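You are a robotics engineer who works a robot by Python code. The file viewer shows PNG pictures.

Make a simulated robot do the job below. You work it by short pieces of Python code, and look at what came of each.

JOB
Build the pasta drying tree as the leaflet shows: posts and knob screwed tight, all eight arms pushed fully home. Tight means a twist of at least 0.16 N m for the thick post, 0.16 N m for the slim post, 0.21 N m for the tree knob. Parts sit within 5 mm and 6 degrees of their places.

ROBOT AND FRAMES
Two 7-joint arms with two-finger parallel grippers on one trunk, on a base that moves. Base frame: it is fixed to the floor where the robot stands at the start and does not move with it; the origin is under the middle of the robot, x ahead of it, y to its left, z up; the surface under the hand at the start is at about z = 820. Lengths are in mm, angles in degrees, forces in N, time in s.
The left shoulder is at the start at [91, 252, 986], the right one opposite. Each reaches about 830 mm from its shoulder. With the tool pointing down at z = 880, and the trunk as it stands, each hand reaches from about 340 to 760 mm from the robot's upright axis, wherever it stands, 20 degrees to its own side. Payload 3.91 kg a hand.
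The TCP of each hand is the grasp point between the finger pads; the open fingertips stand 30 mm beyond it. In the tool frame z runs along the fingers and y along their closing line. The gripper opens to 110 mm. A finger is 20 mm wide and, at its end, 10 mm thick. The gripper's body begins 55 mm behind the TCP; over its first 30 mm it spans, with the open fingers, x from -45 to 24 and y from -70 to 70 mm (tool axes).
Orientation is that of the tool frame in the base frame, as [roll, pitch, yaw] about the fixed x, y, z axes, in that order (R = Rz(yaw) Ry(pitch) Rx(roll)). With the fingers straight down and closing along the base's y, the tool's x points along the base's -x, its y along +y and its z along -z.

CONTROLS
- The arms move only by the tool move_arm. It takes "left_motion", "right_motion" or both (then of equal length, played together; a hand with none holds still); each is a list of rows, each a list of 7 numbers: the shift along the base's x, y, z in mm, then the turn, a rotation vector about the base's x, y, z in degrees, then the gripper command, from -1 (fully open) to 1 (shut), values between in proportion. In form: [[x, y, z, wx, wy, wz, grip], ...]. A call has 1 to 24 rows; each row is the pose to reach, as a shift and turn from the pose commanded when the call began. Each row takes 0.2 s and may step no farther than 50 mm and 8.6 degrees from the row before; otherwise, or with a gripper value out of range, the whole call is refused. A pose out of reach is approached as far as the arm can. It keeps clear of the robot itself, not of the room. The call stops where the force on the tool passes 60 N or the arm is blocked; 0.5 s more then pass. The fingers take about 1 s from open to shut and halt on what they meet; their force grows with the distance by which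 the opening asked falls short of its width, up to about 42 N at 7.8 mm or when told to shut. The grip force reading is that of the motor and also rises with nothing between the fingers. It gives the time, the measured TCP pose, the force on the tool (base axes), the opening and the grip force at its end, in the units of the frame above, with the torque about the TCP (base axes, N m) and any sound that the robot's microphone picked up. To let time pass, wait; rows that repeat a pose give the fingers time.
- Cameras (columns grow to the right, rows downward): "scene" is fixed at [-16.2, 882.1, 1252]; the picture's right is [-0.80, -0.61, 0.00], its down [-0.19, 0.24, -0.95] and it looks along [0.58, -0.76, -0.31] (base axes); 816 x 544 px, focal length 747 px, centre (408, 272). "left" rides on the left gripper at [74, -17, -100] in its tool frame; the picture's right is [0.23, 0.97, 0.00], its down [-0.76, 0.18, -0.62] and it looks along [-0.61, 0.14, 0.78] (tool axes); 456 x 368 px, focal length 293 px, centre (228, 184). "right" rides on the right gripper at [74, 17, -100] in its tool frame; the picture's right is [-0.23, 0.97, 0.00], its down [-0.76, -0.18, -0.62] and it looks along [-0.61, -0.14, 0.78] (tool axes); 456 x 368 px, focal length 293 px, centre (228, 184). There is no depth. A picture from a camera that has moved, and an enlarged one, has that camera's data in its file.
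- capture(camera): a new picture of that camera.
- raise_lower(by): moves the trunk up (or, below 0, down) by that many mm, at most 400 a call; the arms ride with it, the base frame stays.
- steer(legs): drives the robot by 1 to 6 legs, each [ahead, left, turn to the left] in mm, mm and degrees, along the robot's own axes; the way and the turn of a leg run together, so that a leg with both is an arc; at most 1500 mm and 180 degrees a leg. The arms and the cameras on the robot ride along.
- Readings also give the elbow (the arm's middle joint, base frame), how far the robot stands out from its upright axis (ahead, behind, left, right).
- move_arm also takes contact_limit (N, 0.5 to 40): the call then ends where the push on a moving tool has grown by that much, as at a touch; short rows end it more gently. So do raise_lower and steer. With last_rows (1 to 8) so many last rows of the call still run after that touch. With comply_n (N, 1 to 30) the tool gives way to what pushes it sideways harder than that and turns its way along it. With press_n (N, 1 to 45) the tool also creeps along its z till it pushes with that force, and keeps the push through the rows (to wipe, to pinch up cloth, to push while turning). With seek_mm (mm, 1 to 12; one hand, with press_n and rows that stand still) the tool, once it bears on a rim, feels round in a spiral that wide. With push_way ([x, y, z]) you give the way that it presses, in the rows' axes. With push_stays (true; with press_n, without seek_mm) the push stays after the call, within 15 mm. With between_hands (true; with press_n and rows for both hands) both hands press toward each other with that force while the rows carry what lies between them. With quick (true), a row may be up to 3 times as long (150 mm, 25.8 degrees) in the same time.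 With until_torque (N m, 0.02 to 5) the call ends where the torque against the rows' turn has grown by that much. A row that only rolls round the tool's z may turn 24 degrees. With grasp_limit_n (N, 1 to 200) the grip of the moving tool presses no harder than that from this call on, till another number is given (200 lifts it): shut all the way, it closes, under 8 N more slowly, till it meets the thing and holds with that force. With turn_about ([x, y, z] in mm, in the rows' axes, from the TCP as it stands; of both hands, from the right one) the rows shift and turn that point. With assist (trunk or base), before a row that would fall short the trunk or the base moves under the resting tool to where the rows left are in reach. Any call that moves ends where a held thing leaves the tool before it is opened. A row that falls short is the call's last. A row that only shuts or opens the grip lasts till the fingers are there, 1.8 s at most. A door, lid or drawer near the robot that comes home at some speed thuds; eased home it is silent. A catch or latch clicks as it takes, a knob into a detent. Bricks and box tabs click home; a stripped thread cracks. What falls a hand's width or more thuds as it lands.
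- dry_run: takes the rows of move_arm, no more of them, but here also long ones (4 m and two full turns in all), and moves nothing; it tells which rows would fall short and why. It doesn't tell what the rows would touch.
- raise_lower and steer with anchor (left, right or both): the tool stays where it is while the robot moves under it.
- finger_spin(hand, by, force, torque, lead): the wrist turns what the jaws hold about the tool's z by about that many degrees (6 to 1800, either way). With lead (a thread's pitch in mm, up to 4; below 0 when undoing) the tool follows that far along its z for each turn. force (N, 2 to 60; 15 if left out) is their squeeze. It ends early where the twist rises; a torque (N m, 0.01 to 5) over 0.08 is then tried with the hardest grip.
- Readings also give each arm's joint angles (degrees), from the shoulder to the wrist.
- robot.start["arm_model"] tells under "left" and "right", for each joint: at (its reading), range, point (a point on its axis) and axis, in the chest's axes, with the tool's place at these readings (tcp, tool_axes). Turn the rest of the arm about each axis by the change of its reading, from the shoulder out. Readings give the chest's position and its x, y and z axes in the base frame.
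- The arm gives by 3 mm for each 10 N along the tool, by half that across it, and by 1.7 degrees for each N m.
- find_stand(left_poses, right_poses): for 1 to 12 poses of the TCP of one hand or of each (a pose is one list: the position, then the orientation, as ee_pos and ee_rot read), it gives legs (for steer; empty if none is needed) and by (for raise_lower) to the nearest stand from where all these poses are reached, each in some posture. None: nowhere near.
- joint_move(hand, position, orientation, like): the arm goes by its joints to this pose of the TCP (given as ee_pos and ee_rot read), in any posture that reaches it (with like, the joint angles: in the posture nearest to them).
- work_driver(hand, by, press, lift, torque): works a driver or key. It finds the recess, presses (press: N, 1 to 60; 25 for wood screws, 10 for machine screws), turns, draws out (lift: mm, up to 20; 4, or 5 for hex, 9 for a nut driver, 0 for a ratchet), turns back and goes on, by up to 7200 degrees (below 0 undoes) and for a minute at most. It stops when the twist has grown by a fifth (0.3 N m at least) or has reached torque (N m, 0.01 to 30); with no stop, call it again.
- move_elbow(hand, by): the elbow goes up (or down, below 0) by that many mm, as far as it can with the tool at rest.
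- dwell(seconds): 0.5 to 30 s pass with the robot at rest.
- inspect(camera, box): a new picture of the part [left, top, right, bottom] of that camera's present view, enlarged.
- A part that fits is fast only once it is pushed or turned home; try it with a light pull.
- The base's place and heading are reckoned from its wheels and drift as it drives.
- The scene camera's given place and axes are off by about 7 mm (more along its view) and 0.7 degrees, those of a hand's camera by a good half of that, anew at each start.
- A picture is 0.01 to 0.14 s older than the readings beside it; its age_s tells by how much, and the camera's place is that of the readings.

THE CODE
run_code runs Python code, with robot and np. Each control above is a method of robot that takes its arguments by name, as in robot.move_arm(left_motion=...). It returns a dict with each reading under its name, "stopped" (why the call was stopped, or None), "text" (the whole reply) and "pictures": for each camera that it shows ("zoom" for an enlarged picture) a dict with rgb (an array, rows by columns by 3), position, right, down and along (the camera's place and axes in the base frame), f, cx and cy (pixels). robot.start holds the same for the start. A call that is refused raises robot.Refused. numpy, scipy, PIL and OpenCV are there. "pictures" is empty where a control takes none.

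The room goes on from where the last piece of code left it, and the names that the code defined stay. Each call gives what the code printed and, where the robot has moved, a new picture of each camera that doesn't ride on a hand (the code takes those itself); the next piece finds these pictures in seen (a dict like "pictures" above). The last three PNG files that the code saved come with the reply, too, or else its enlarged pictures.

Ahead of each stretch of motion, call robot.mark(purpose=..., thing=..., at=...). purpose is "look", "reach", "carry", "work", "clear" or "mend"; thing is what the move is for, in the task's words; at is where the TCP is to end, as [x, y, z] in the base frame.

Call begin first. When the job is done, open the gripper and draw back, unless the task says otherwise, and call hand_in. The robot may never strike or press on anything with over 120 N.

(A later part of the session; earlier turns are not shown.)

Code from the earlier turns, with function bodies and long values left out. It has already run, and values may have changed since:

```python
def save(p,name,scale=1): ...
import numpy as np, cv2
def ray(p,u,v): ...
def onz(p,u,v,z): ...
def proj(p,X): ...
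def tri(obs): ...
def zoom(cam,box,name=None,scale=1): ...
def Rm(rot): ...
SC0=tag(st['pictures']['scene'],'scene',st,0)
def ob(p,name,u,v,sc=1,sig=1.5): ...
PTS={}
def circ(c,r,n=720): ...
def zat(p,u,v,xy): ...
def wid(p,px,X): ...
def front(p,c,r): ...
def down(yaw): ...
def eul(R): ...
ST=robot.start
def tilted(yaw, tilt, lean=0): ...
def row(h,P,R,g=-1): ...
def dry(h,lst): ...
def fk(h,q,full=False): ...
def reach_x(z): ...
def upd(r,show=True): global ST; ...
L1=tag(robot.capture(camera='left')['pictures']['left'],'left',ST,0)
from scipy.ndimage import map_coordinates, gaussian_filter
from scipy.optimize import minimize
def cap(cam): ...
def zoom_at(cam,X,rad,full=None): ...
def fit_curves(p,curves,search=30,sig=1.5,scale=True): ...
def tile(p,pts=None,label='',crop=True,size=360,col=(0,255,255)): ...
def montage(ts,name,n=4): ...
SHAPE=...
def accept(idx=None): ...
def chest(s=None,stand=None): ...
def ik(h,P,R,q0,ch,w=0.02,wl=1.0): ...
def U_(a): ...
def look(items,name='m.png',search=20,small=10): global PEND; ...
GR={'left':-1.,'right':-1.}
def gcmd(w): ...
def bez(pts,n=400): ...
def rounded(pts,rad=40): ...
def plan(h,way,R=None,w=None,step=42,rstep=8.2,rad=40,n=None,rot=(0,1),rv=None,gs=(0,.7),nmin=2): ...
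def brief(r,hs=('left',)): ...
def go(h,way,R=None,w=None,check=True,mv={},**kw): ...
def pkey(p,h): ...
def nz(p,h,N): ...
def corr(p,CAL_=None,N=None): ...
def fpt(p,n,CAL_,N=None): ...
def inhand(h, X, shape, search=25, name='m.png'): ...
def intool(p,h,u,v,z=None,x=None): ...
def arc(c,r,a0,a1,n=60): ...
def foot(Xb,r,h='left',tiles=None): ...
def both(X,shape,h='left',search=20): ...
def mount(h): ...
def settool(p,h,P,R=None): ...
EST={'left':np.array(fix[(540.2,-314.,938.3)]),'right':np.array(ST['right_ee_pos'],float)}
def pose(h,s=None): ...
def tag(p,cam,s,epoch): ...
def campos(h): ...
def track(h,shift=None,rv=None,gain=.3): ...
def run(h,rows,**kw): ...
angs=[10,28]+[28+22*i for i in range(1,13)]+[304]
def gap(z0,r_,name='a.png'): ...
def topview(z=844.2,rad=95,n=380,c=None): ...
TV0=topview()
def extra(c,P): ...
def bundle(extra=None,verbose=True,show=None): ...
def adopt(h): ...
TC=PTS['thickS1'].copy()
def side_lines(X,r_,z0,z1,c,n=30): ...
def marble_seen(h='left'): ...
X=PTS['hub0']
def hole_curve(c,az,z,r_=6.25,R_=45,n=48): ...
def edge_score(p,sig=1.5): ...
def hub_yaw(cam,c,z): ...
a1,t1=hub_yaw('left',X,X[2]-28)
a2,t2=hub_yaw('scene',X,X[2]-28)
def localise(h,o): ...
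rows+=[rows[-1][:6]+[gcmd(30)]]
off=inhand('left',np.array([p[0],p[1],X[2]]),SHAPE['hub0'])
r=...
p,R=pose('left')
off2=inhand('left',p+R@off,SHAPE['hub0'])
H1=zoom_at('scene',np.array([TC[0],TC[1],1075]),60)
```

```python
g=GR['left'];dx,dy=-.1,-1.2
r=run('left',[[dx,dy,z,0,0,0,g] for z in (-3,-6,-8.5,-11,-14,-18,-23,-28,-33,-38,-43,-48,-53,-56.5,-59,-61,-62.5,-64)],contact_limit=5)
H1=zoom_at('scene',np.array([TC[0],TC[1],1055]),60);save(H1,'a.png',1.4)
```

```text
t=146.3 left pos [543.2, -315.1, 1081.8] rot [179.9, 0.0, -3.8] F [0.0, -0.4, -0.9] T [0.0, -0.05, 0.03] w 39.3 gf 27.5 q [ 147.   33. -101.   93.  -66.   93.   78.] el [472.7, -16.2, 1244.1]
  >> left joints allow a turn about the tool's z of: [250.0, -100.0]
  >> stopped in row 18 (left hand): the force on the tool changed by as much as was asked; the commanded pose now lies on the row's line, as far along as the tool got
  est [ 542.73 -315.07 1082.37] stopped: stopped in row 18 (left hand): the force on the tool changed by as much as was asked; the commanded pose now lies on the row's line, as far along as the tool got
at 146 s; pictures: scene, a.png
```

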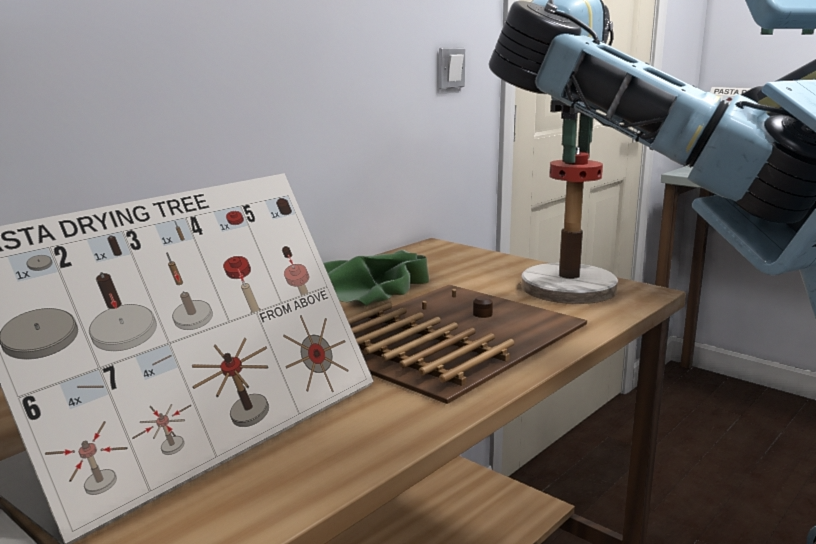

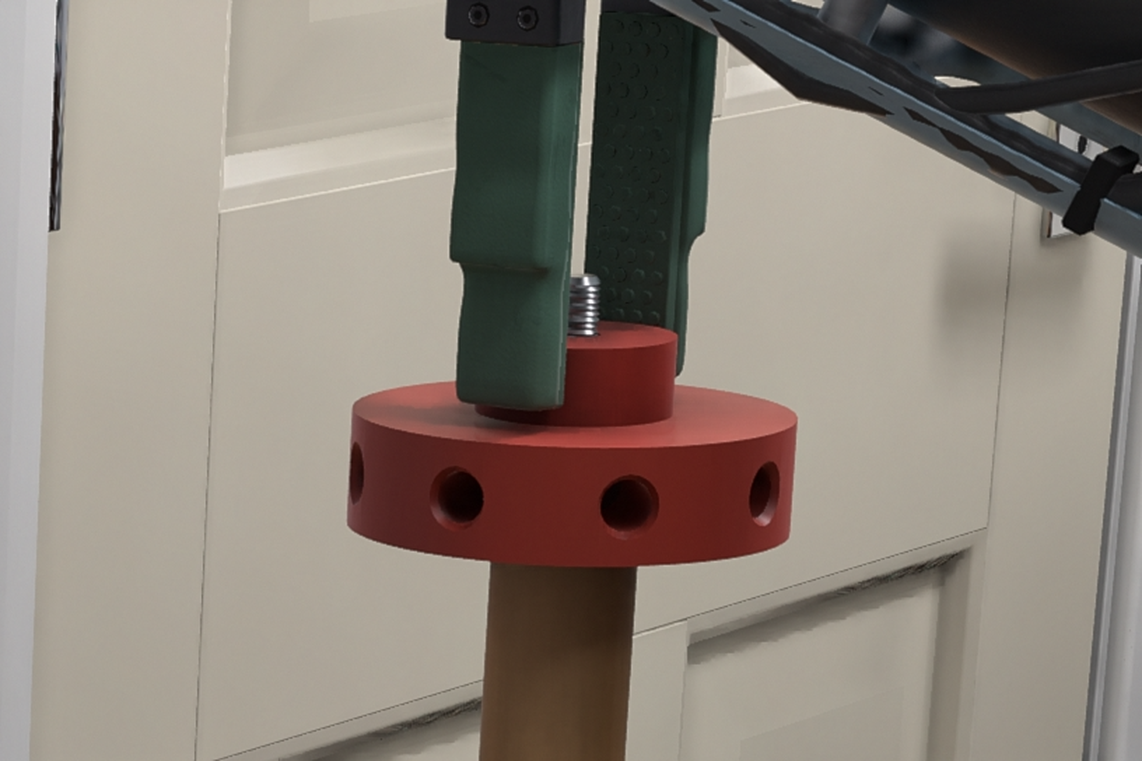

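```python
X=PTS['knob0'];p,R=pose('left')
robot.mark(purpose='clear',thing='hub',at=[float(p[0]),float(p[1]),1130])
r=run('left',[[0,0,0,0,0,0,gcmd(56)]])
PTS['hub1']=np.array([TC[0],TC[1]-.7,1064.3]);SHAPE['hub1']=[(20,0)];PTS['slimS1']=np.array([TC[0],TC[1]-.7,1076.3]);SHAPE['slimS1']=[(3,0)]
look([('left','hub1'),('left','slimS1')],name='a.png',small=24);P1=list(PEND)
robot.mark(purpose='reach',thing='tree knob',at=[float(X[0]),float(X[1]),863])
r=go('left',[[p[0],p[1],1145],[X[0]-8,X[1]-55,1100],[X[0],X[1],1000],[X[0],X[1],912]],down(185),w=56,rad=40,rot=(.2,1))
look([('left','knob0'),('scene','hub1')]);save(cap('left'),'l.png',2)
```

```text
t=146.9 left pos [543.1, -315.1, 1081.7] rot [179.9, 0.0, -3.8] F [-0.4, -0.7, -0.5] T [0.01, 0.01, -0.03] w 56.3 gf 0.0 q [ 147.   33. -101.   93.  -66.   93.   78.] el [472.7, -16.2, 1244.1]
  >> left_mean force: [0.01, -0.14, 0.21]
  >> right_mean force: [-0.04, -0.19, -0.18]
  >> left joints allow a turn about the tool's z of: [250.0, -100.0]
  est [ 542.7  -315.07 1082.35] innov [-0.1   0.   -0.06] [0. 0. 0.]
t=150.0 left pos [585.8, -91.0, 912.0] rot [-179.8, 0.1, 4.6] F [0.4, 0.3, -0.1] T [0.0, -0.03, 0.01] w 56.3 gf 0.1 q [ 136.   69. -111.  109.  -86.   83.   67.] el [417.4, 165.1, 1141.8]
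  >> left joints allow a turn about the tool's z of: [240.0, -100.0]
  est [584.65 -90.36 911.88] innov [ 0.95 -0.32 -0.41] [ 0.19  0.12 -0.4 ]
at 150 s; pictures: scene, a.png, m.png, l.png
```

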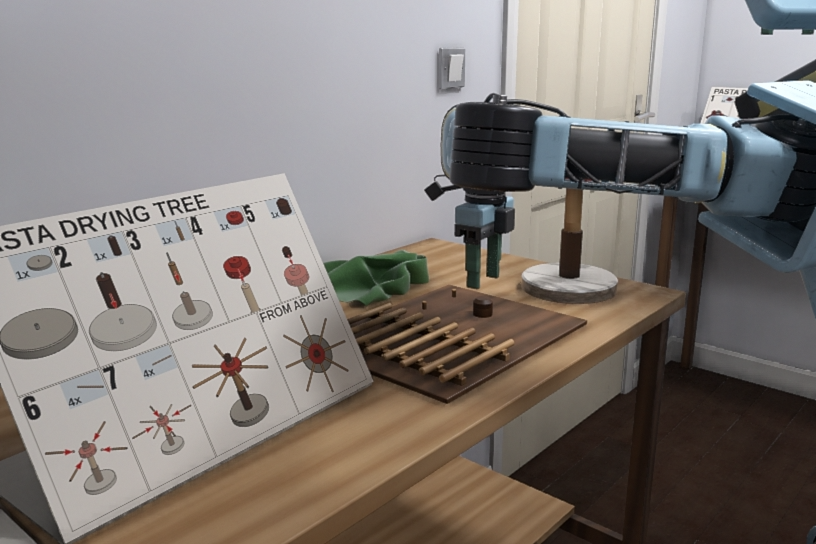

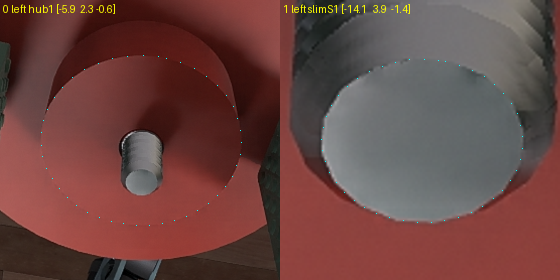

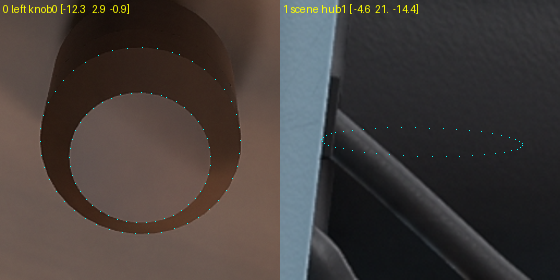

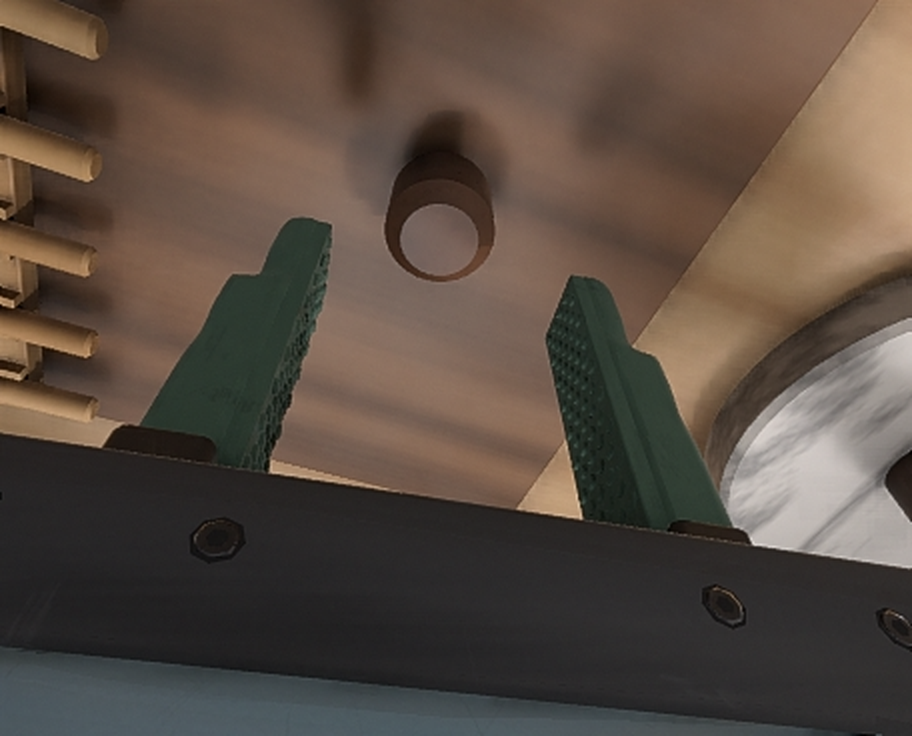

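```python
accept([0]);localise('left',PEND[0])
rows=plan('left',[[X[0],X[1],863.5]],down(185),w=42,step=20)
rows+=[rows[-1][:6]+[gcmd(22)]]
r=run('left',rows,grasp_limit_n=25)
assert 28<r['left_grip_width']<33
p,R=pose('left')
off=inhand('left',np.array([p[0],p[1],X[2]]),SHAPE['knob0'])
TC=np.array([542.7,-316.2,1076.3])
robot.mark(purpose='carry',thing='tree knob',at=[float(TC[0]),float(TC[1]),1103])
r=go('left',[[p[0],p[1],1000],[TC[0]+20,TC[1]+110,1140],[TC[0],TC[1],1140],[TC[0],TC[1],1121]],down(240),rad=50,step=38,rot=(.15,1))
p,R=pose('left')
off2=inhand('left',p+R@off,SHAPE['knob0'])
def hub_seen(h='left',name='b.png',search=16):
    Xh=PTS['hub1'];M=zoom_at(h,Xh-[0,0,16],50);cm=corr(M)
    d,q=fit_curves(M,[circ(Xh-[0,0,16],45,200),circ(Xh,20,100)],search,sig=1,scale=False);Y=onz(cm,*(proj(cm,Xh-[0,0,12])+d[:2]),Xh[2]-12)
    print('hub seen',Y,'map',Xh);tile(M,q,crop=False,size=456).save(name);return Y
Yh=hub_seen()
H1=zoom_at('scene',np.array([TC[0],TC[1],1070]),60);save(H1,'a.png',1.4)
print(proj(corr(H1),TC)*1.4,proj(corr(H1),p+R@(off2+[0,0,28]))*1.4)
```

```text
localised by [ 1.15 -1.82  0.  ] -> [585.8  -92.18 911.88]
t=152.1 left pos [584.0, -88.9, 863.1] rot [179.7, -0.1, 5.1] F [0.0, -0.2, 0.6] T [0.0, -0.02, 0.0] w 30.5 gf 22.6 q [ 131.   69. -115.  109.  -90.   76.   67.] el [420.5, 163.3, 1129.1]
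  >> left joints allow a turn about the tool's z of: [240.0, -100.0]
  est [584.02 -89.89 863.33] innov [-1.16  1.24 -0.58] [-0.29 -0.13  0.1 ]
fit [ 1.16 -4.09 -0.77] at [584.88 -89.82 856.67] in tool [ 0.86 -0.01  6.65]
t=155.3 left pos [542.8, -314.2, 1119.6] rot [-179.9, -0.2, 60.0] F [0.0, -0.2, -0.3] T [0.02, -0.04, -0.04] w 30.5 gf 22.7 q [ 153.   31. -104.   89.  -62.   95.  139.] el [460.1, -22.7, 1271.5]
  >> left joints allow a turn about the tool's z of: [310.0, -40.0]
  est [ 542.47 -315.83 1120.65] innov [-0.76  1.24 -1.15] [ 0.22 -0.01  0.  ]
fit [-0.19 -0.05 -1.2 ] at [ 542.86 -315.05 1114.  ] in tool [ 0.86 -0.04  6.65]
hub seen [ 542.35 -315.91 1052.3 ] map [ 542.64 -316.28 1064.3 ]
[573.97 351.71] [573.53 304.68]
at 155 s; pictures: scene, m.png, b.png, a.png
```

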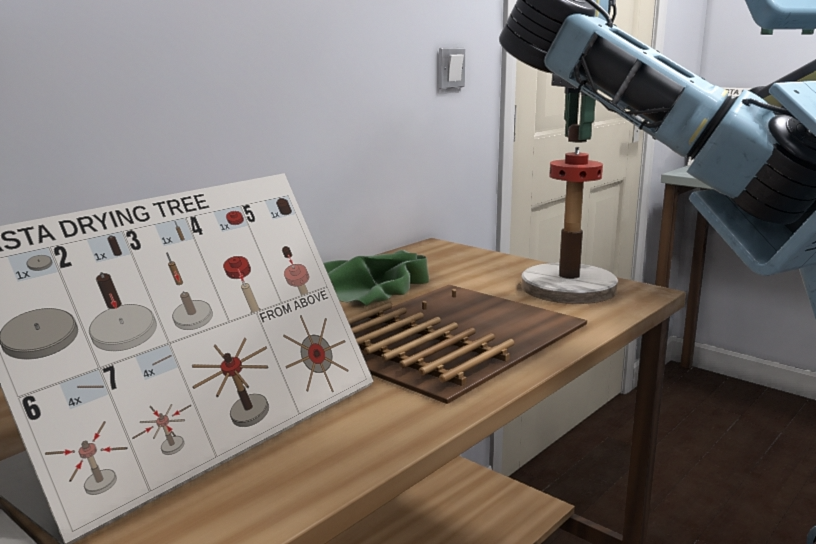

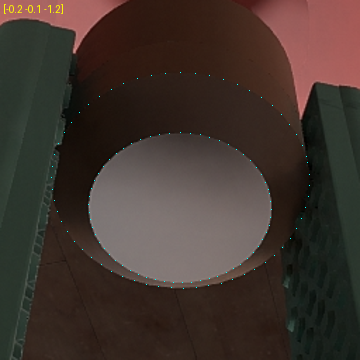

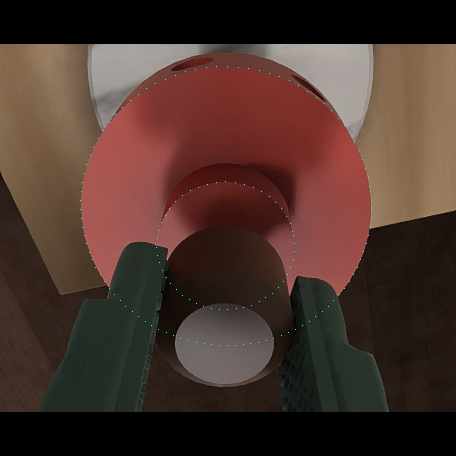

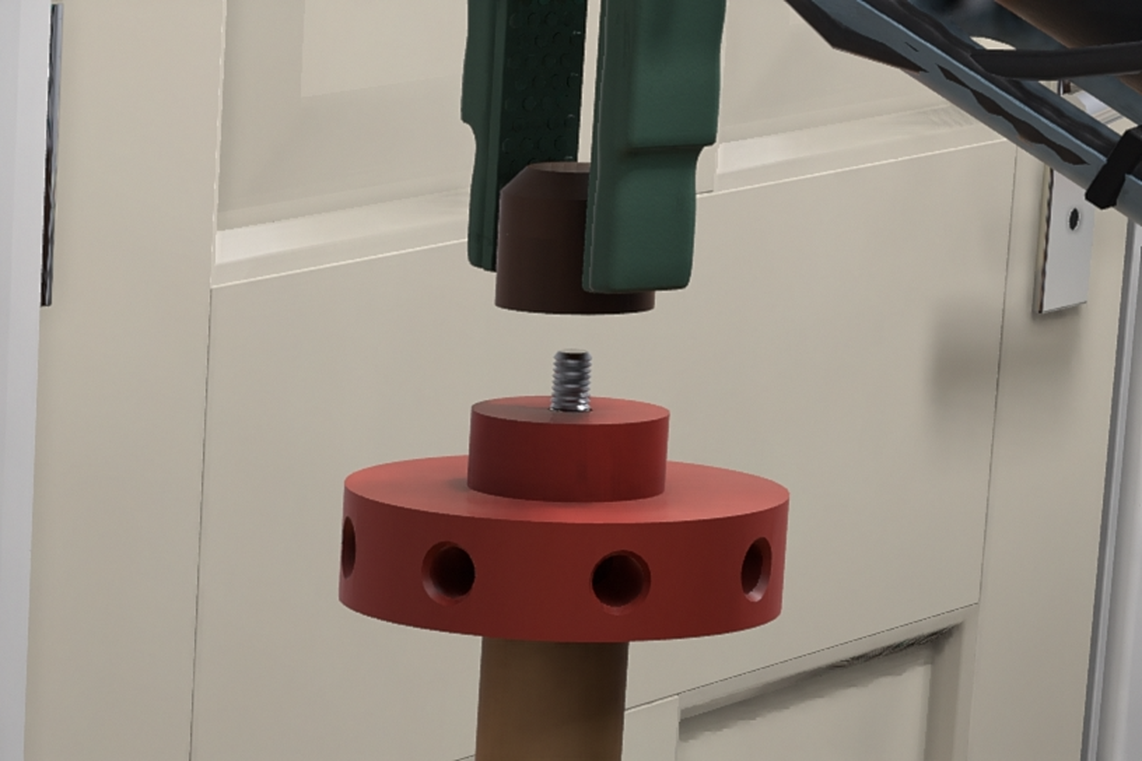

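```python
g=GR['left'];dx,dy=-.2,-.55
r=run('left',[[dx,dy,z,0,0,0,g] for z in (-4,-8,-10.5,-13,-15,-17,-18.5,-20,-21.5)],contact_limit=4)
p,R=pose('left')
if p[2]<1106:
    robot.mark(purpose='work',thing='tree knob',at=[float(TC[0]),float(TC[1]),1099])
    r=run('left',[[0,0,0,0,0,-float(a),g] for a in angs[:10]+[216]],press_n=3,until_torque=0.12)
gap(1064.3,16)
```

```text
t=157.7 left pos [543.0, -316.1, 1103.7] rot [-180.0, -0.2, 59.9] F [0.7, -0.6, 0.0] T [-0.07, -0.06, 0.01] w 30.5 gf 22.8 q [ 152.   32. -104.   91.  -63.   93.  140.] el [461.8, -17.0, 1261.3]
  >> left joints allow a turn about the tool's z of: [320.0, -40.0]
  >> stopped in row 9 (left hand): the force on the tool changed by as much as was asked; the commanded pose now lies on the row's line, as far along as the tool got
  est [ 542.27 -316.24 1103.76] stopped: stopped in row 9 (left hand): the force on the tool changed by as much as was asked; the commanded pose now lies on the row's line, as far along as the tool got
t=160.9 left pos [543.3, -315.0, 1103.1] rot [-180.0, 0.1, -156.0] F [1.1, -0.7, 2.7] T [0.02, 0.0, 0.04] w 30.5 gf 22.7 q [133.  32. -78.  91. -77. 109. -70.] el [490.2, -29.1, 1186.1]
  >> left joints allow a turn about the tool's z of: [100.0, -260.0]
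  est [ 542.32 -315.   1103.07] stopped: None
at 161 s; pictures: scene, a.png
```

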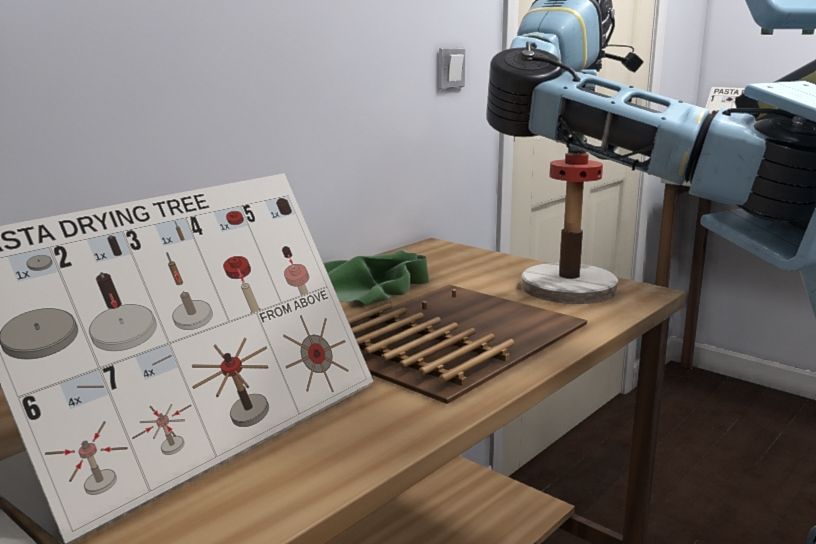

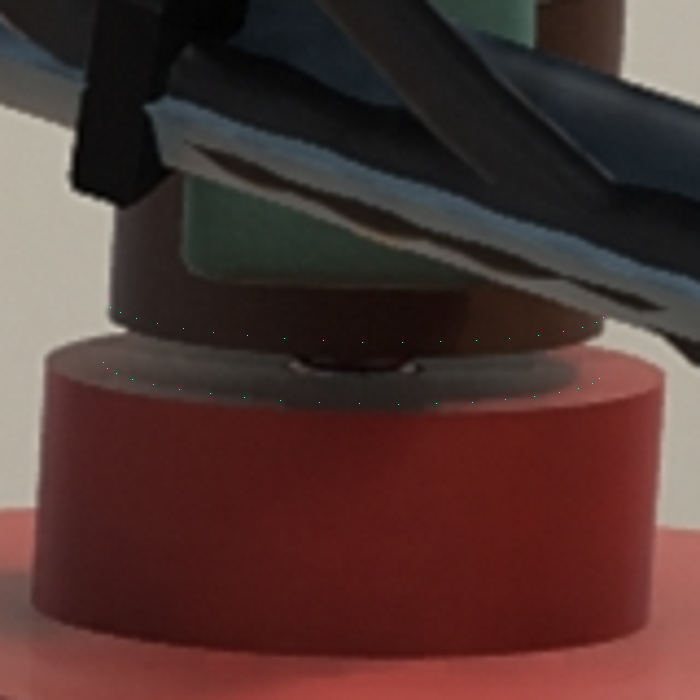

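```python
r=upd(robot.move_elbow(hand='left',by=120),False);brief(r)
r=upd(robot.finger_spin(hand='left',by=1260,force=15,torque=0.31,lead=1.25),False);brief(r);track('left');GR['left']=gcmd(r['left_grip_width'])
save({'rgb':np.hstack([TV0,topview()])},'c.png');gap(1064.3,16)
Yh=hub_seen()
```

```text
t=162.5 left pos [543.4, -315.2, 1103.1] rot [-179.8, 0.1, -156.0] F [0.8, -0.8, 4.1] T [0.04, 0.0, 0.03] w 30.5 gf 22.4 q [ 161.   28. -119.   91.  -54.   84.  -81.] el [437.6, -25.2, 1301.3]
t=214.4 left pos [542.9, -314.4, 1100.2] rot [179.9, 0.8, -32.1] F [-0.1, -0.1, 1.0] T [0.0, 0.0, -0.01] w 47.6 gf 0.0 q [127.  30. -70.  91. -81. 114.  54.] el [497.6, -40.8, 1160.8]
  >> left_mean force: [0.03, 0.09, -0.16]
  >> right_mean force: [0.12, -0.06, 0.14]
  >> fingers rolled: 894.0
  >> strokes: 8
  >> stopped: the twist at the wrist rose to the torque asked for
hub seen [ 542.77 -315.02 1052.3 ] map [ 542.64 -316.28 1064.3 ]
at 214 s; pictures: scene, c.png, a.png, b.png
```

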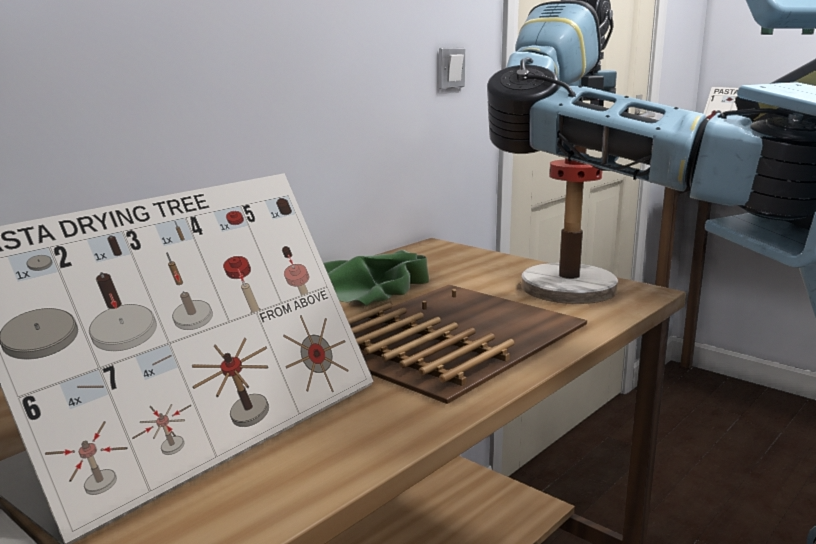

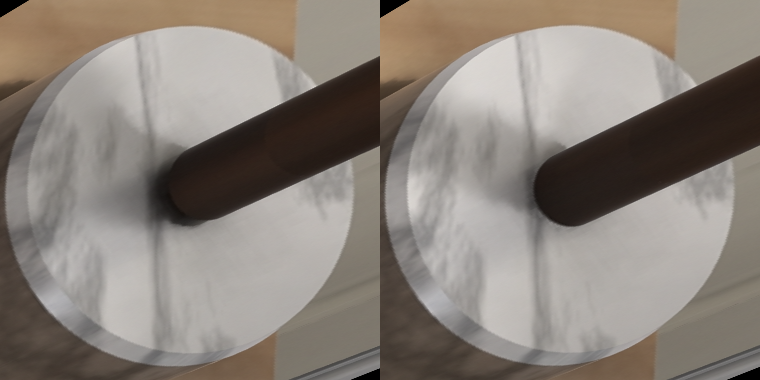

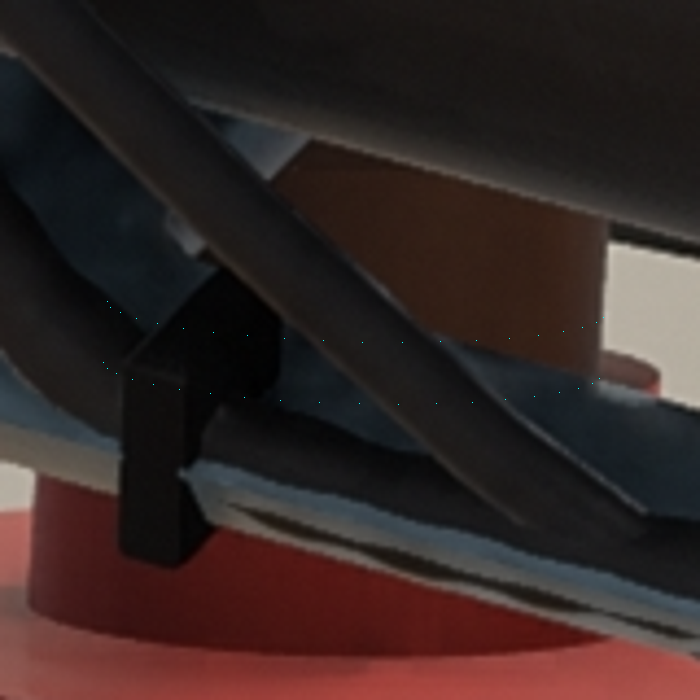

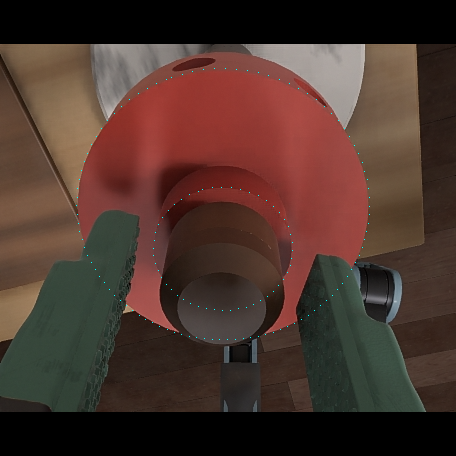

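```python
track('right');print(EST['right'])
ch=chest()
for yaw in (30,45,60,75):
    Rh=tilted(yaw,90);P=np.array([542.7,-316,955])
    print('yaw',yaw)
    dry('right',[(P-200*U_(yaw)+[0,0,20],Rh),(P,Rh)])
    sols=[]
    for q0 in ([60,40,0,80,0,0,0],[60,40,-40,80,-90,30,0],[60,40,-40,80,90,-30,0],[40,60,-20,80,140,-20,0],ST['right_joint angles']):
        qq,e,m,el=ik('right',P,Rh,q0,ch);print('   ',qq.round(0),round(e,1),round(m),el.round(0))
W=zoom_at('scene',pose('left')[0]+[0,0,130],130);save(W,'a.png',1.2)
```

```text
[ 319.56 -717.62 1289.21]
yaw 30
right hand would fall short: row 1, 2 (row 1: joint 4 at its end (1 is at the shoulder); short by 171.0 mm and 40.0 degrees; another posture of the arm reaches the last pose; with assist the robot looks for a place from which the rows are in reach)
    [ 59.   1. -52. 102.  11. -30.  15.] 0.0 24 [ 148. -575.  831.]
    [ 68.   7. -62. 102.  -2. -29.  39.] 0.0 30 [ 171. -620.  861.]
    [ 109.   11. -107.  102.  149.   44.  -67.] 0.0 15 [ 258. -681. 1045.]
    [ 56.  -2. -48. 102.  15. -31.   5.] 0.0 21 [ 139. -553.  822.]
    [-66. 147.  76. 117. 152.  24. -69.] 117.3 0 [ 179. -781. 1076.]
yaw 45
right hand would fall short: row 2 (row 2: joint 1, 2 at its end (1 is at the shoulder); short by 117.0 mm and 0.0 degrees; another posture of the arm reaches the last pose; with assist the robot looks for a place from which the rows are in reach)
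    [ 75.  11. -64.  97.  42. -16.   6.] 0.0 34 [ 186. -654.  890.]
    [ 87.  15. -79.  97.  -1. -11.  61.] 0.0 38 [ 209. -686.  942.]
    [104.  15. -99.  97. 131.  20. -55.] 0.0 33 [ 239. -700. 1022.]
    [ 64.   3. -49.  97.  55. -28. -22.] 0.0 26 [ 161. -599.  845.]
    [-66. 147.  76. 114. 133.  14. -52.] 107.8 0 [ 179. -781. 1076.]
yaw 60
right hand would fall short: row 1, 2 (row 1: joint 1, 5 at its end (1 is at the shoulder); short by 48.0 mm and 13.0 degrees; another posture of the arm reaches the last pose; with assist the robot looks for a place from which the rows are in reach)
    [100.  15. -91.  88.  17.  12.  54.] 0.0 38 [ 233. -698. 1001.]
    [ 92.  15. -80.  88. -31.  13.  94.] 0.0 38 [ 220. -689.  963.]
    [ 77.   9. -59.  88. 104. -27. -55.] 0.0 32 [ 195. -648.  896.]
    [ 74.   8. -56.  88. 100. -29. -54.] 0.0 31 [ 191. -639.  887.]
    [-66. 147.  77. 110.  74.   9.   6.] 108.2 0 [ 179. -781. 1077.]
yaw 75
right hand would fall short: row 1, 2 (row 1: joint 1, 5 at its end (1 is at the shoulder); short by 61.0 mm and 19.0 degrees; another posture of the arm reaches the last pose; with assist the robot looks for a place from which the rows are in reach)
    [ 99.  11. -88.  75.  -9.  35.  79.] 0.0 34 [ 245. -677.  999.]
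    [ 88.   9. -69.  75. -40.  40.  98.] 0.0 32 [ 228. -657.  945.]
    [ 79.   4. -54.  75. 119. -48. -72.] 0.0 27 [ 216. -625.  907.]
    [ 77.   2. -50.  75. 114. -51. -70.] 0.0 25 [ 213. -615.  898.]
    [-66. 147.  77. 106.  23.  15.  56.] 118.3 0 [ 179. -781. 1077.]
at 214 s; pictures: scene, a.png
```

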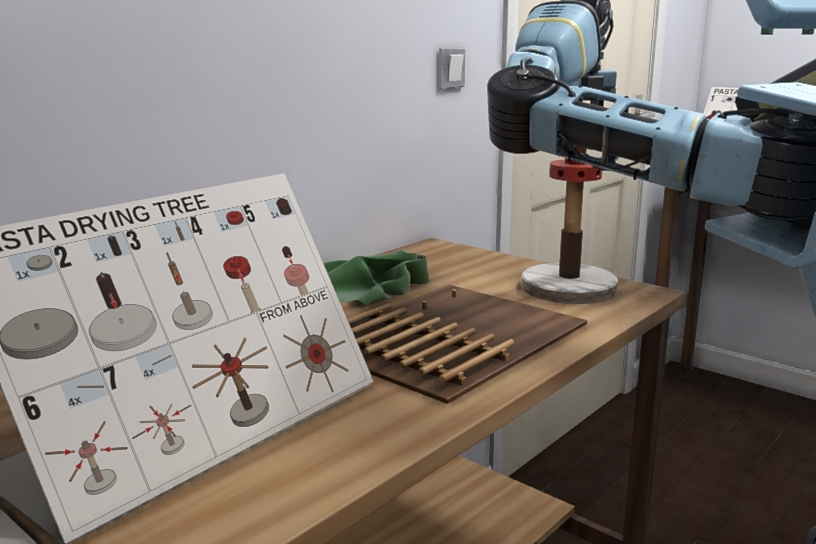

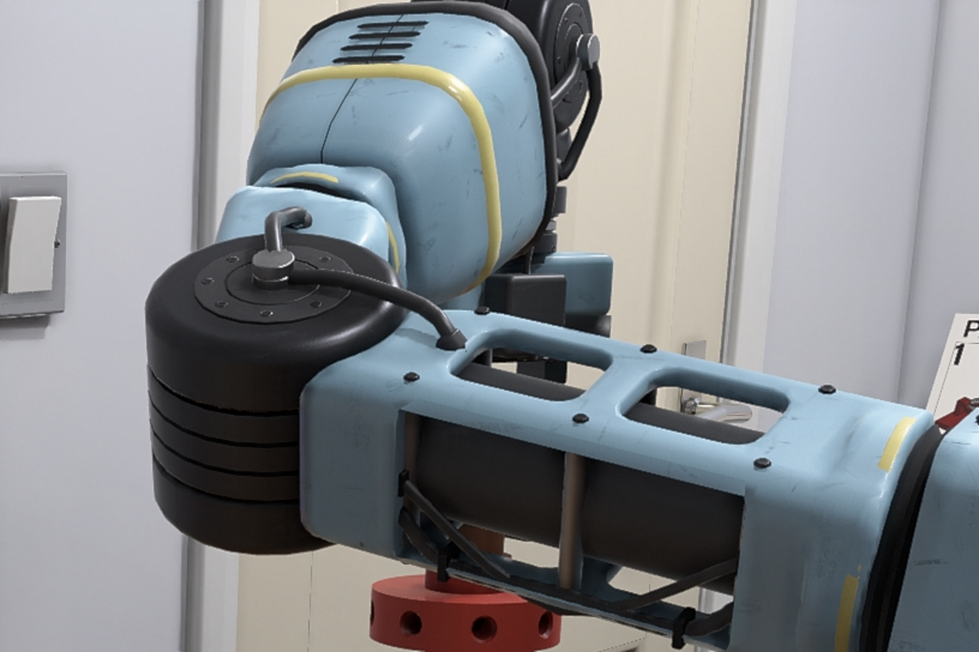

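```python
HY=68;Rh=tilted(HY,90);PH=np.array([542.7,-316,956.]);Ppre=PH-230*U_(HY)+[0,0,25]
qn=np.array(ST['right_joint angles']);Cp,CR=ch
for q0 in ([70,30,-55,90,110,-45,-60],[85,35,-70,90,130,-45,-70],[88,35,-69,90,-40,40,98]):
    qq,e,m,el=ik('right',Ppre,Rh,q0,ch);print(qq.round(0),round(e,1),round(m),el.round(0))
    q2=qq
    for s_ in (150,75,0): q2,e,m,el=ik('right',PH-s_*U_(HY),Rh,q2,ch)
    print('   end',q2.round(0),round(e,1),round(m),el.round(0))
    print(np.array([Cp+CR@fk('right',qn+(qq-qn)*t)[0] for t in np.linspace(0,1,9)]).round(0).T)
print('leaflet top right',tri([(corr(SC0),285.5,174),(corr(L1),479/2,412/2)]),'bottom',tri([(corr(SC0),372.5,380),(corr(L1),516/2,90/2)]),onz(corr(L1),463/2,275/2,820))
c1=corr(L1)
for (a,b) in zip([(286,39),(279,82),(276,122),(273,159),(269,193)],[(474,99),(460,137),(451,172),(442,206),(433,237)]):
    A_,B_=onz(c1,a[0]/2,a[1]/2,843.3),onz(c1,b[0]/2,b[1]/2,843.3);print(A_,B_,np.linalg.norm(A_-B_),np.degrees(np.arctan2(*(B_-A_)[1::-1])))
RK=tag(zoom('scene',[395,315,531,405],'a.png',1.5),'scene',ST,1)
```

```text
[ 69.  34. -38.  97. 128. -56. -68.] 0.0 36 [  91. -757.  904.]
   end [ 76.   6. -55.  81. 112. -39. -65.] 0.0 29 [ 203. -633.  896.]
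[[ 320.  271.  230.  213.  231.  281.  350.  416.  457.]
 [-719. -813. -882. -918. -915. -871. -788. -670. -529.]
 [1287. 1268. 1216. 1140. 1057.  988.  948.  947.  981.]]
[ 76.  39. -50.  97. 139. -49. -76.] 0.0 25 [  90. -783.  938.]
   end [ 83.  10. -65.  81. 127. -32. -72.] 0.0 33 [ 213. -659.  925.]
[[ 320.  272.  232.  216.  236.  287.  356.  420.  457.]
 [-719. -811. -878. -914. -911. -869. -786. -669. -529.]
 [1287. 1270. 1221. 1148. 1069. 1002.  964.  959.  981.]]
[ 83.  43. -61.  96. -30.  46.  97.] 0.0 48 [  92. -799.  967.]
   end [ 89.  12. -73.  81. -39.  28.  99.] 0.0 35 [ 222. -673.  949.]
[[  320.   294.   242.   212.   240.   325.   426.   482.   457.]
 [ -719.  -888. -1030. -1119. -1139. -1080.  -935.  -731.  -529.]
 [ 1287.  1285.  1261.  1208.  1140.  1078.  1038.  1014.   981.]]
leaflet top right (array([ 718.1 ,  199.48, 1085.16]), [np.float64(0.84886501690975), np.float64(0.8488650169093916)]) bottom (array([568.73, 202.58, 827.86]), [np.float64(0.688824252350729), np.float64(0.6888242523507171)]) [761.91 201.27 820.  ]
[570.85   6.69 843.3 ] [580.17 166.83 843.3 ] 160.408177913244 86.6702952396957
[604.85   2.61 843.3 ] [613.87 162.47 843.3 ] 160.11759652818188 86.77264859017788
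[638.43   1.51 843.3 ] [646.5  161.67 843.3 ] 160.36355232189834 87.11794587522374
[672.06   0.21 843.3 ] [680.67 160.59 843.3 ] 160.61170528613778 86.92630945868362
[705.63  -2.23 843.3 ] [714.34 158.76 843.3 ] 161.22434825372346 86.90291304116478
at 214 s; pictures: a.png
```

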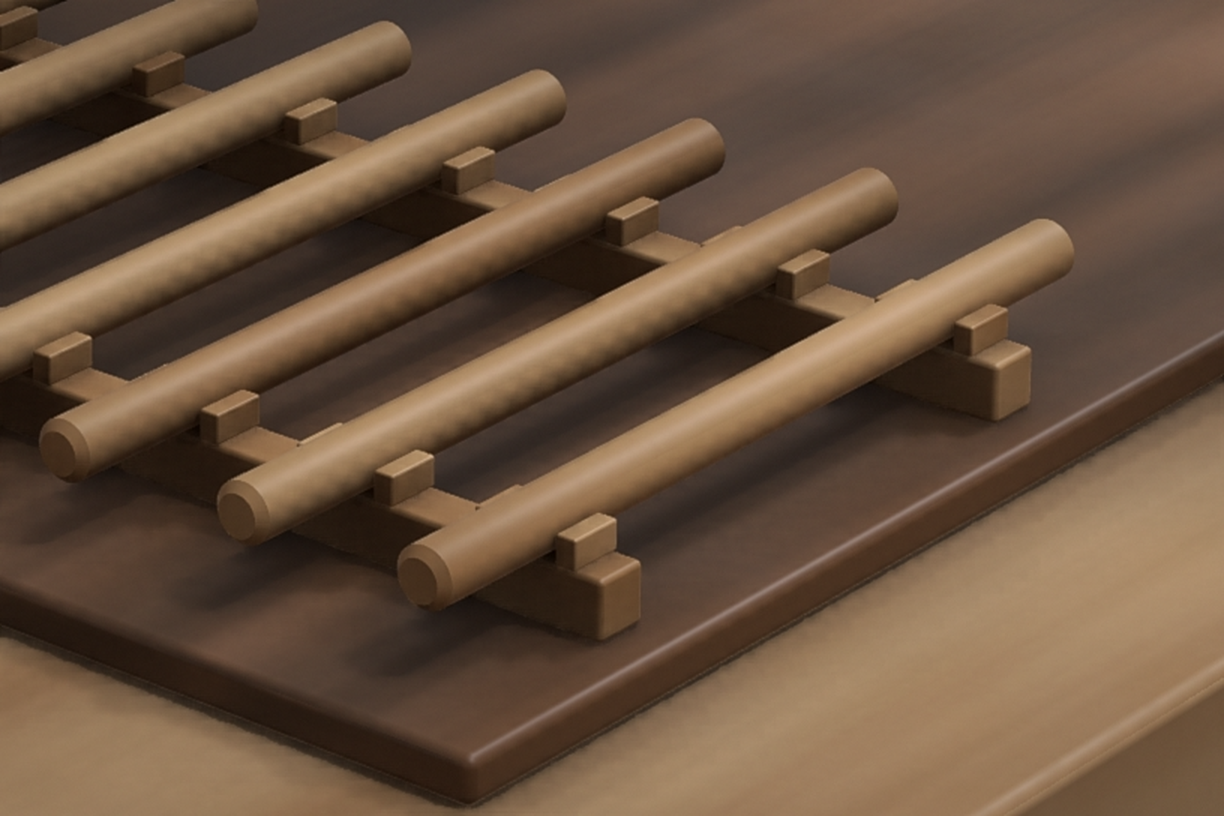

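```python
print('side table leg',onz(corr(SC0),687,367,0))
robot.mark(purpose='reach',thing='slim post',at=[float(x) for x in PH])
Rh=tilted(HY,89.0)
try:
    r=upd(robot.joint_move(hand='right',position=[float(x) for x in Ppre],orientation=[float(x) for x in eul(Rh)],like=[72,36,-43,97,132,-53,-71]),False);brief(r,('left','right'));track('right')
    R3=cap('right');save(R3,'r.png',2)
    W=zoom_at('scene',pose('right')[0]-80*U_(HY),130);save(W,'a.png',1.2)
except robot.Refused as e: print('refused',e)
```

```text
side table leg [  780.33 -1954.71     0.  ]
t=221.1 left pos [543.0, -314.4, 1100.3] rot [179.9, 0.8, -32.0] F [-0.1, 0.1, 0.1] T [0.04, -0.03, -0.02] w 47.6 gf 0.0 q [127.  30. -70.  91. -81. 114.  55.] el [499.0, -39.6, 1164.3]
t=221.1 right pos [457.2, -528.2, 981.7] rot [174.1, 89.1, -117.9] F [-0.2, -0.2, 0.8] T [0.03, 0.0, -0.05] w 109.8 gf 0.0 q [ 125.   42. -121.   96.   30.   46.   52.] el [132.4, -812.6, 1121.3]
at 221 s; pictures: scene, r.png, a.png
```

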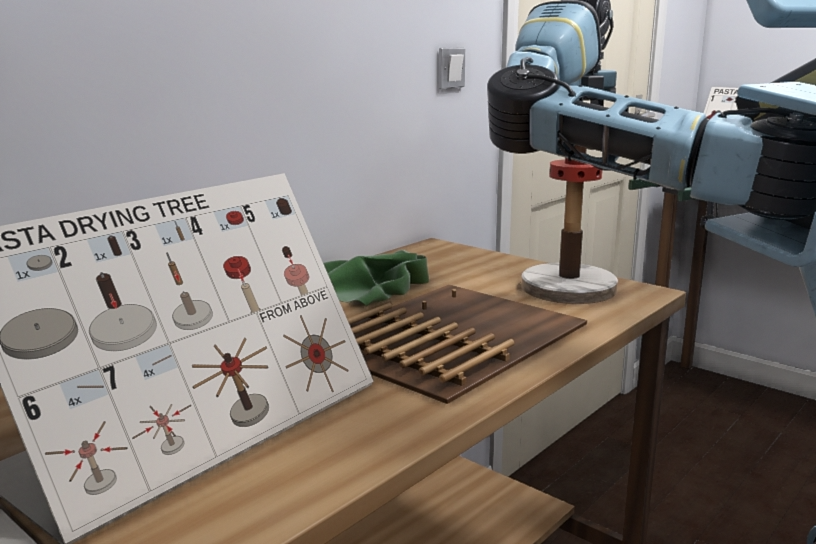

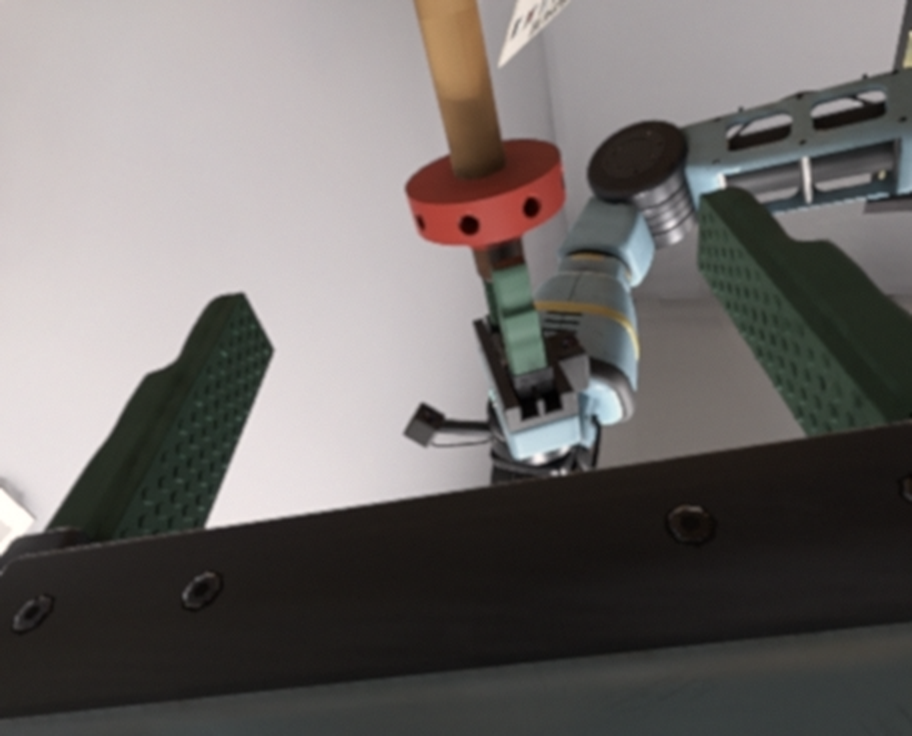

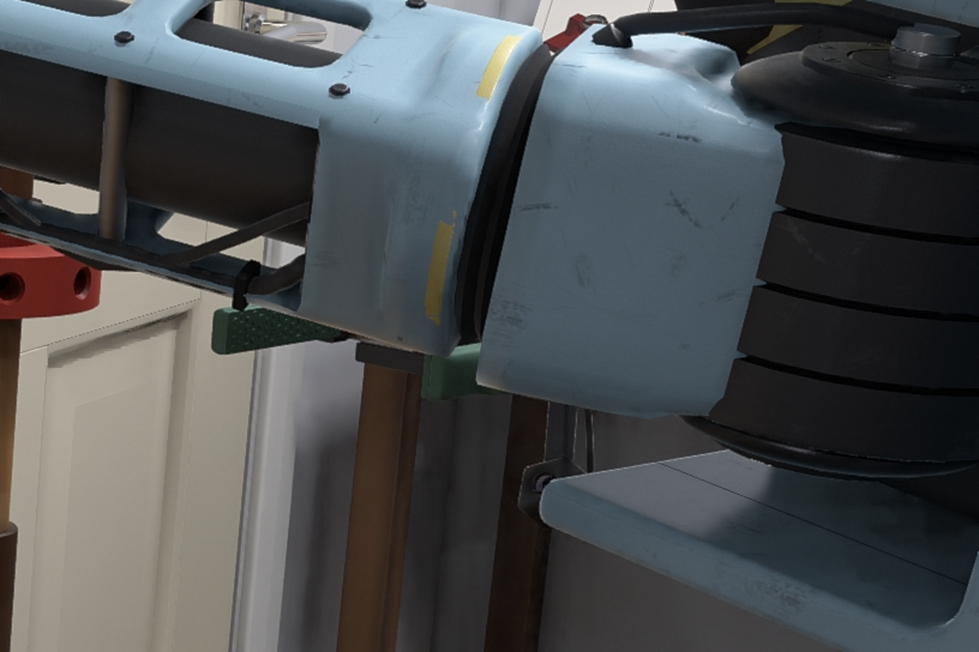

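```python
HC=np.array([542.65,-316.1]);HZ=1036.3
def hubcurves(c,az,cam,z=None):
    z=HZ if z is None else z;a0=np.degrees(np.arctan2(cam[1]-c[1],cam[0]-c[0]));D=np.hypot(cam[1]-c[1],cam[0]-c[0]);w=np.degrees(np.arccos(min(45/D,1)))
    cv=[]
    cv.append(circ([c[0],c[1],z+12],45,100) if cam[2]>z+12 else arc([c[0],c[1],z+12],45,a0-w,a0+w,50))
    cv.append(circ([c[0],c[1],z-12],45,100) if cam[2]<z-12 else arc([c[0],c[1],z-12],45,a0-w,a0+w,50))
    cv+=side_lines(c,45,z-12,z+12,{'position':cam},20)
    for k in range(8):
        a=az+45*k
        if abs((a-a0+180)%360-180)<w-22: cv.append(hole_curve(c,a,z))
    return cv
def fit_hub(cam,az0,c=None,size=560):
    c=HC if c is None else c
    H=zoom_at(cam,np.array([c[0],c[1],HZ]),54);cp=corr(H)['position'];a0=np.degrees(np.arctan2(cp[1]-c[1],cp[0]-c[0]));lat=U_(a0+90)[:2];x=np.zeros(3)
    for sg in (3,1.2):
        f=edge_score(H,sg);F=lambda x:-f(hubcurves(c+lat*x[0],az0+x[2],cp,HZ+x[1]))
        if sg==3: x=np.array(min((F([a,b,d]),a,b,d) for a in (-2,-1,0,1,2) for b in (-2,-1,0,1,2) for d in (-6,-4,-2,0,2,4))[1:],float)
        x=minimize(F,x,method='Nelder-Mead',options=dict(initial_simplex=np.vstack([x,x+np.eye(3)*.4]),xatol=.02)).x
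    print(cam,'hub lateral',round(x[0],2),'->',c+lat*x[0],'z',round(HZ+x[1],2),'az',round(az0+x[2],2))
    return x,tile(H,f(hubcurves(c+lat*x[0],az0+x[2],cp,HZ+x[1]),True),cam,size=size)
r=upd(robot.move_elbow(hand='right',by=-170),False);brief(r,('right',));track('right',[0,0,0])
robot.mark(purpose='clear',thing='tree knob',at=[542.7,-316,1145])
r=upd(robot.move_elbow(hand='left',by=125),False);brief(r);track('left',[0,0,0])
x1,t1=fit_hub('right',40);x2,t2=fit_hub('scene',40);montage([t1,t2],'m.png');gap(1064.3,16)
```

```text
t=223.5 right pos [456.6, -529.2, 981.8] rot [173.4, 89.0, -118.8] F [1.1, 0.4, -1.4] T [-0.03, 0.02, -0.02] w 109.8 gf 0.0 q [ 80.  42. -56.  97. -37.  48. 102.] el [91.1, -793.2, 953.8]
  est [ 457.07 -528.78  981.8 ] innov [-0.65 -0.03 -0.33] [-0.08  0.06 -0.2 ]
t=225.3 left pos [543.1, -314.3, 1100.1] rot [179.9, 0.8, -32.1] F [0.3, 1.0, 0.2] T [0.02, 0.0, 0.02] w 47.6 gf 0.1 q [ 158.   29. -115.   91.  -56.   88.   44.] el [449.1, -23.9, 1287.4]
  est [ 542.68 -314.95 1099.56] innov [ 0.2   0.14 -0.1 ] [0. 0. 0.]
right hub lateral 0.32 -> [ 542.95 -316.23] z 1036.63 az 36.21
scene hub lateral -0.09 -> [ 542.73 -316.06] z 1036.36 az 36.31
at 225 s; pictures: scene, m.png, a.png
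```

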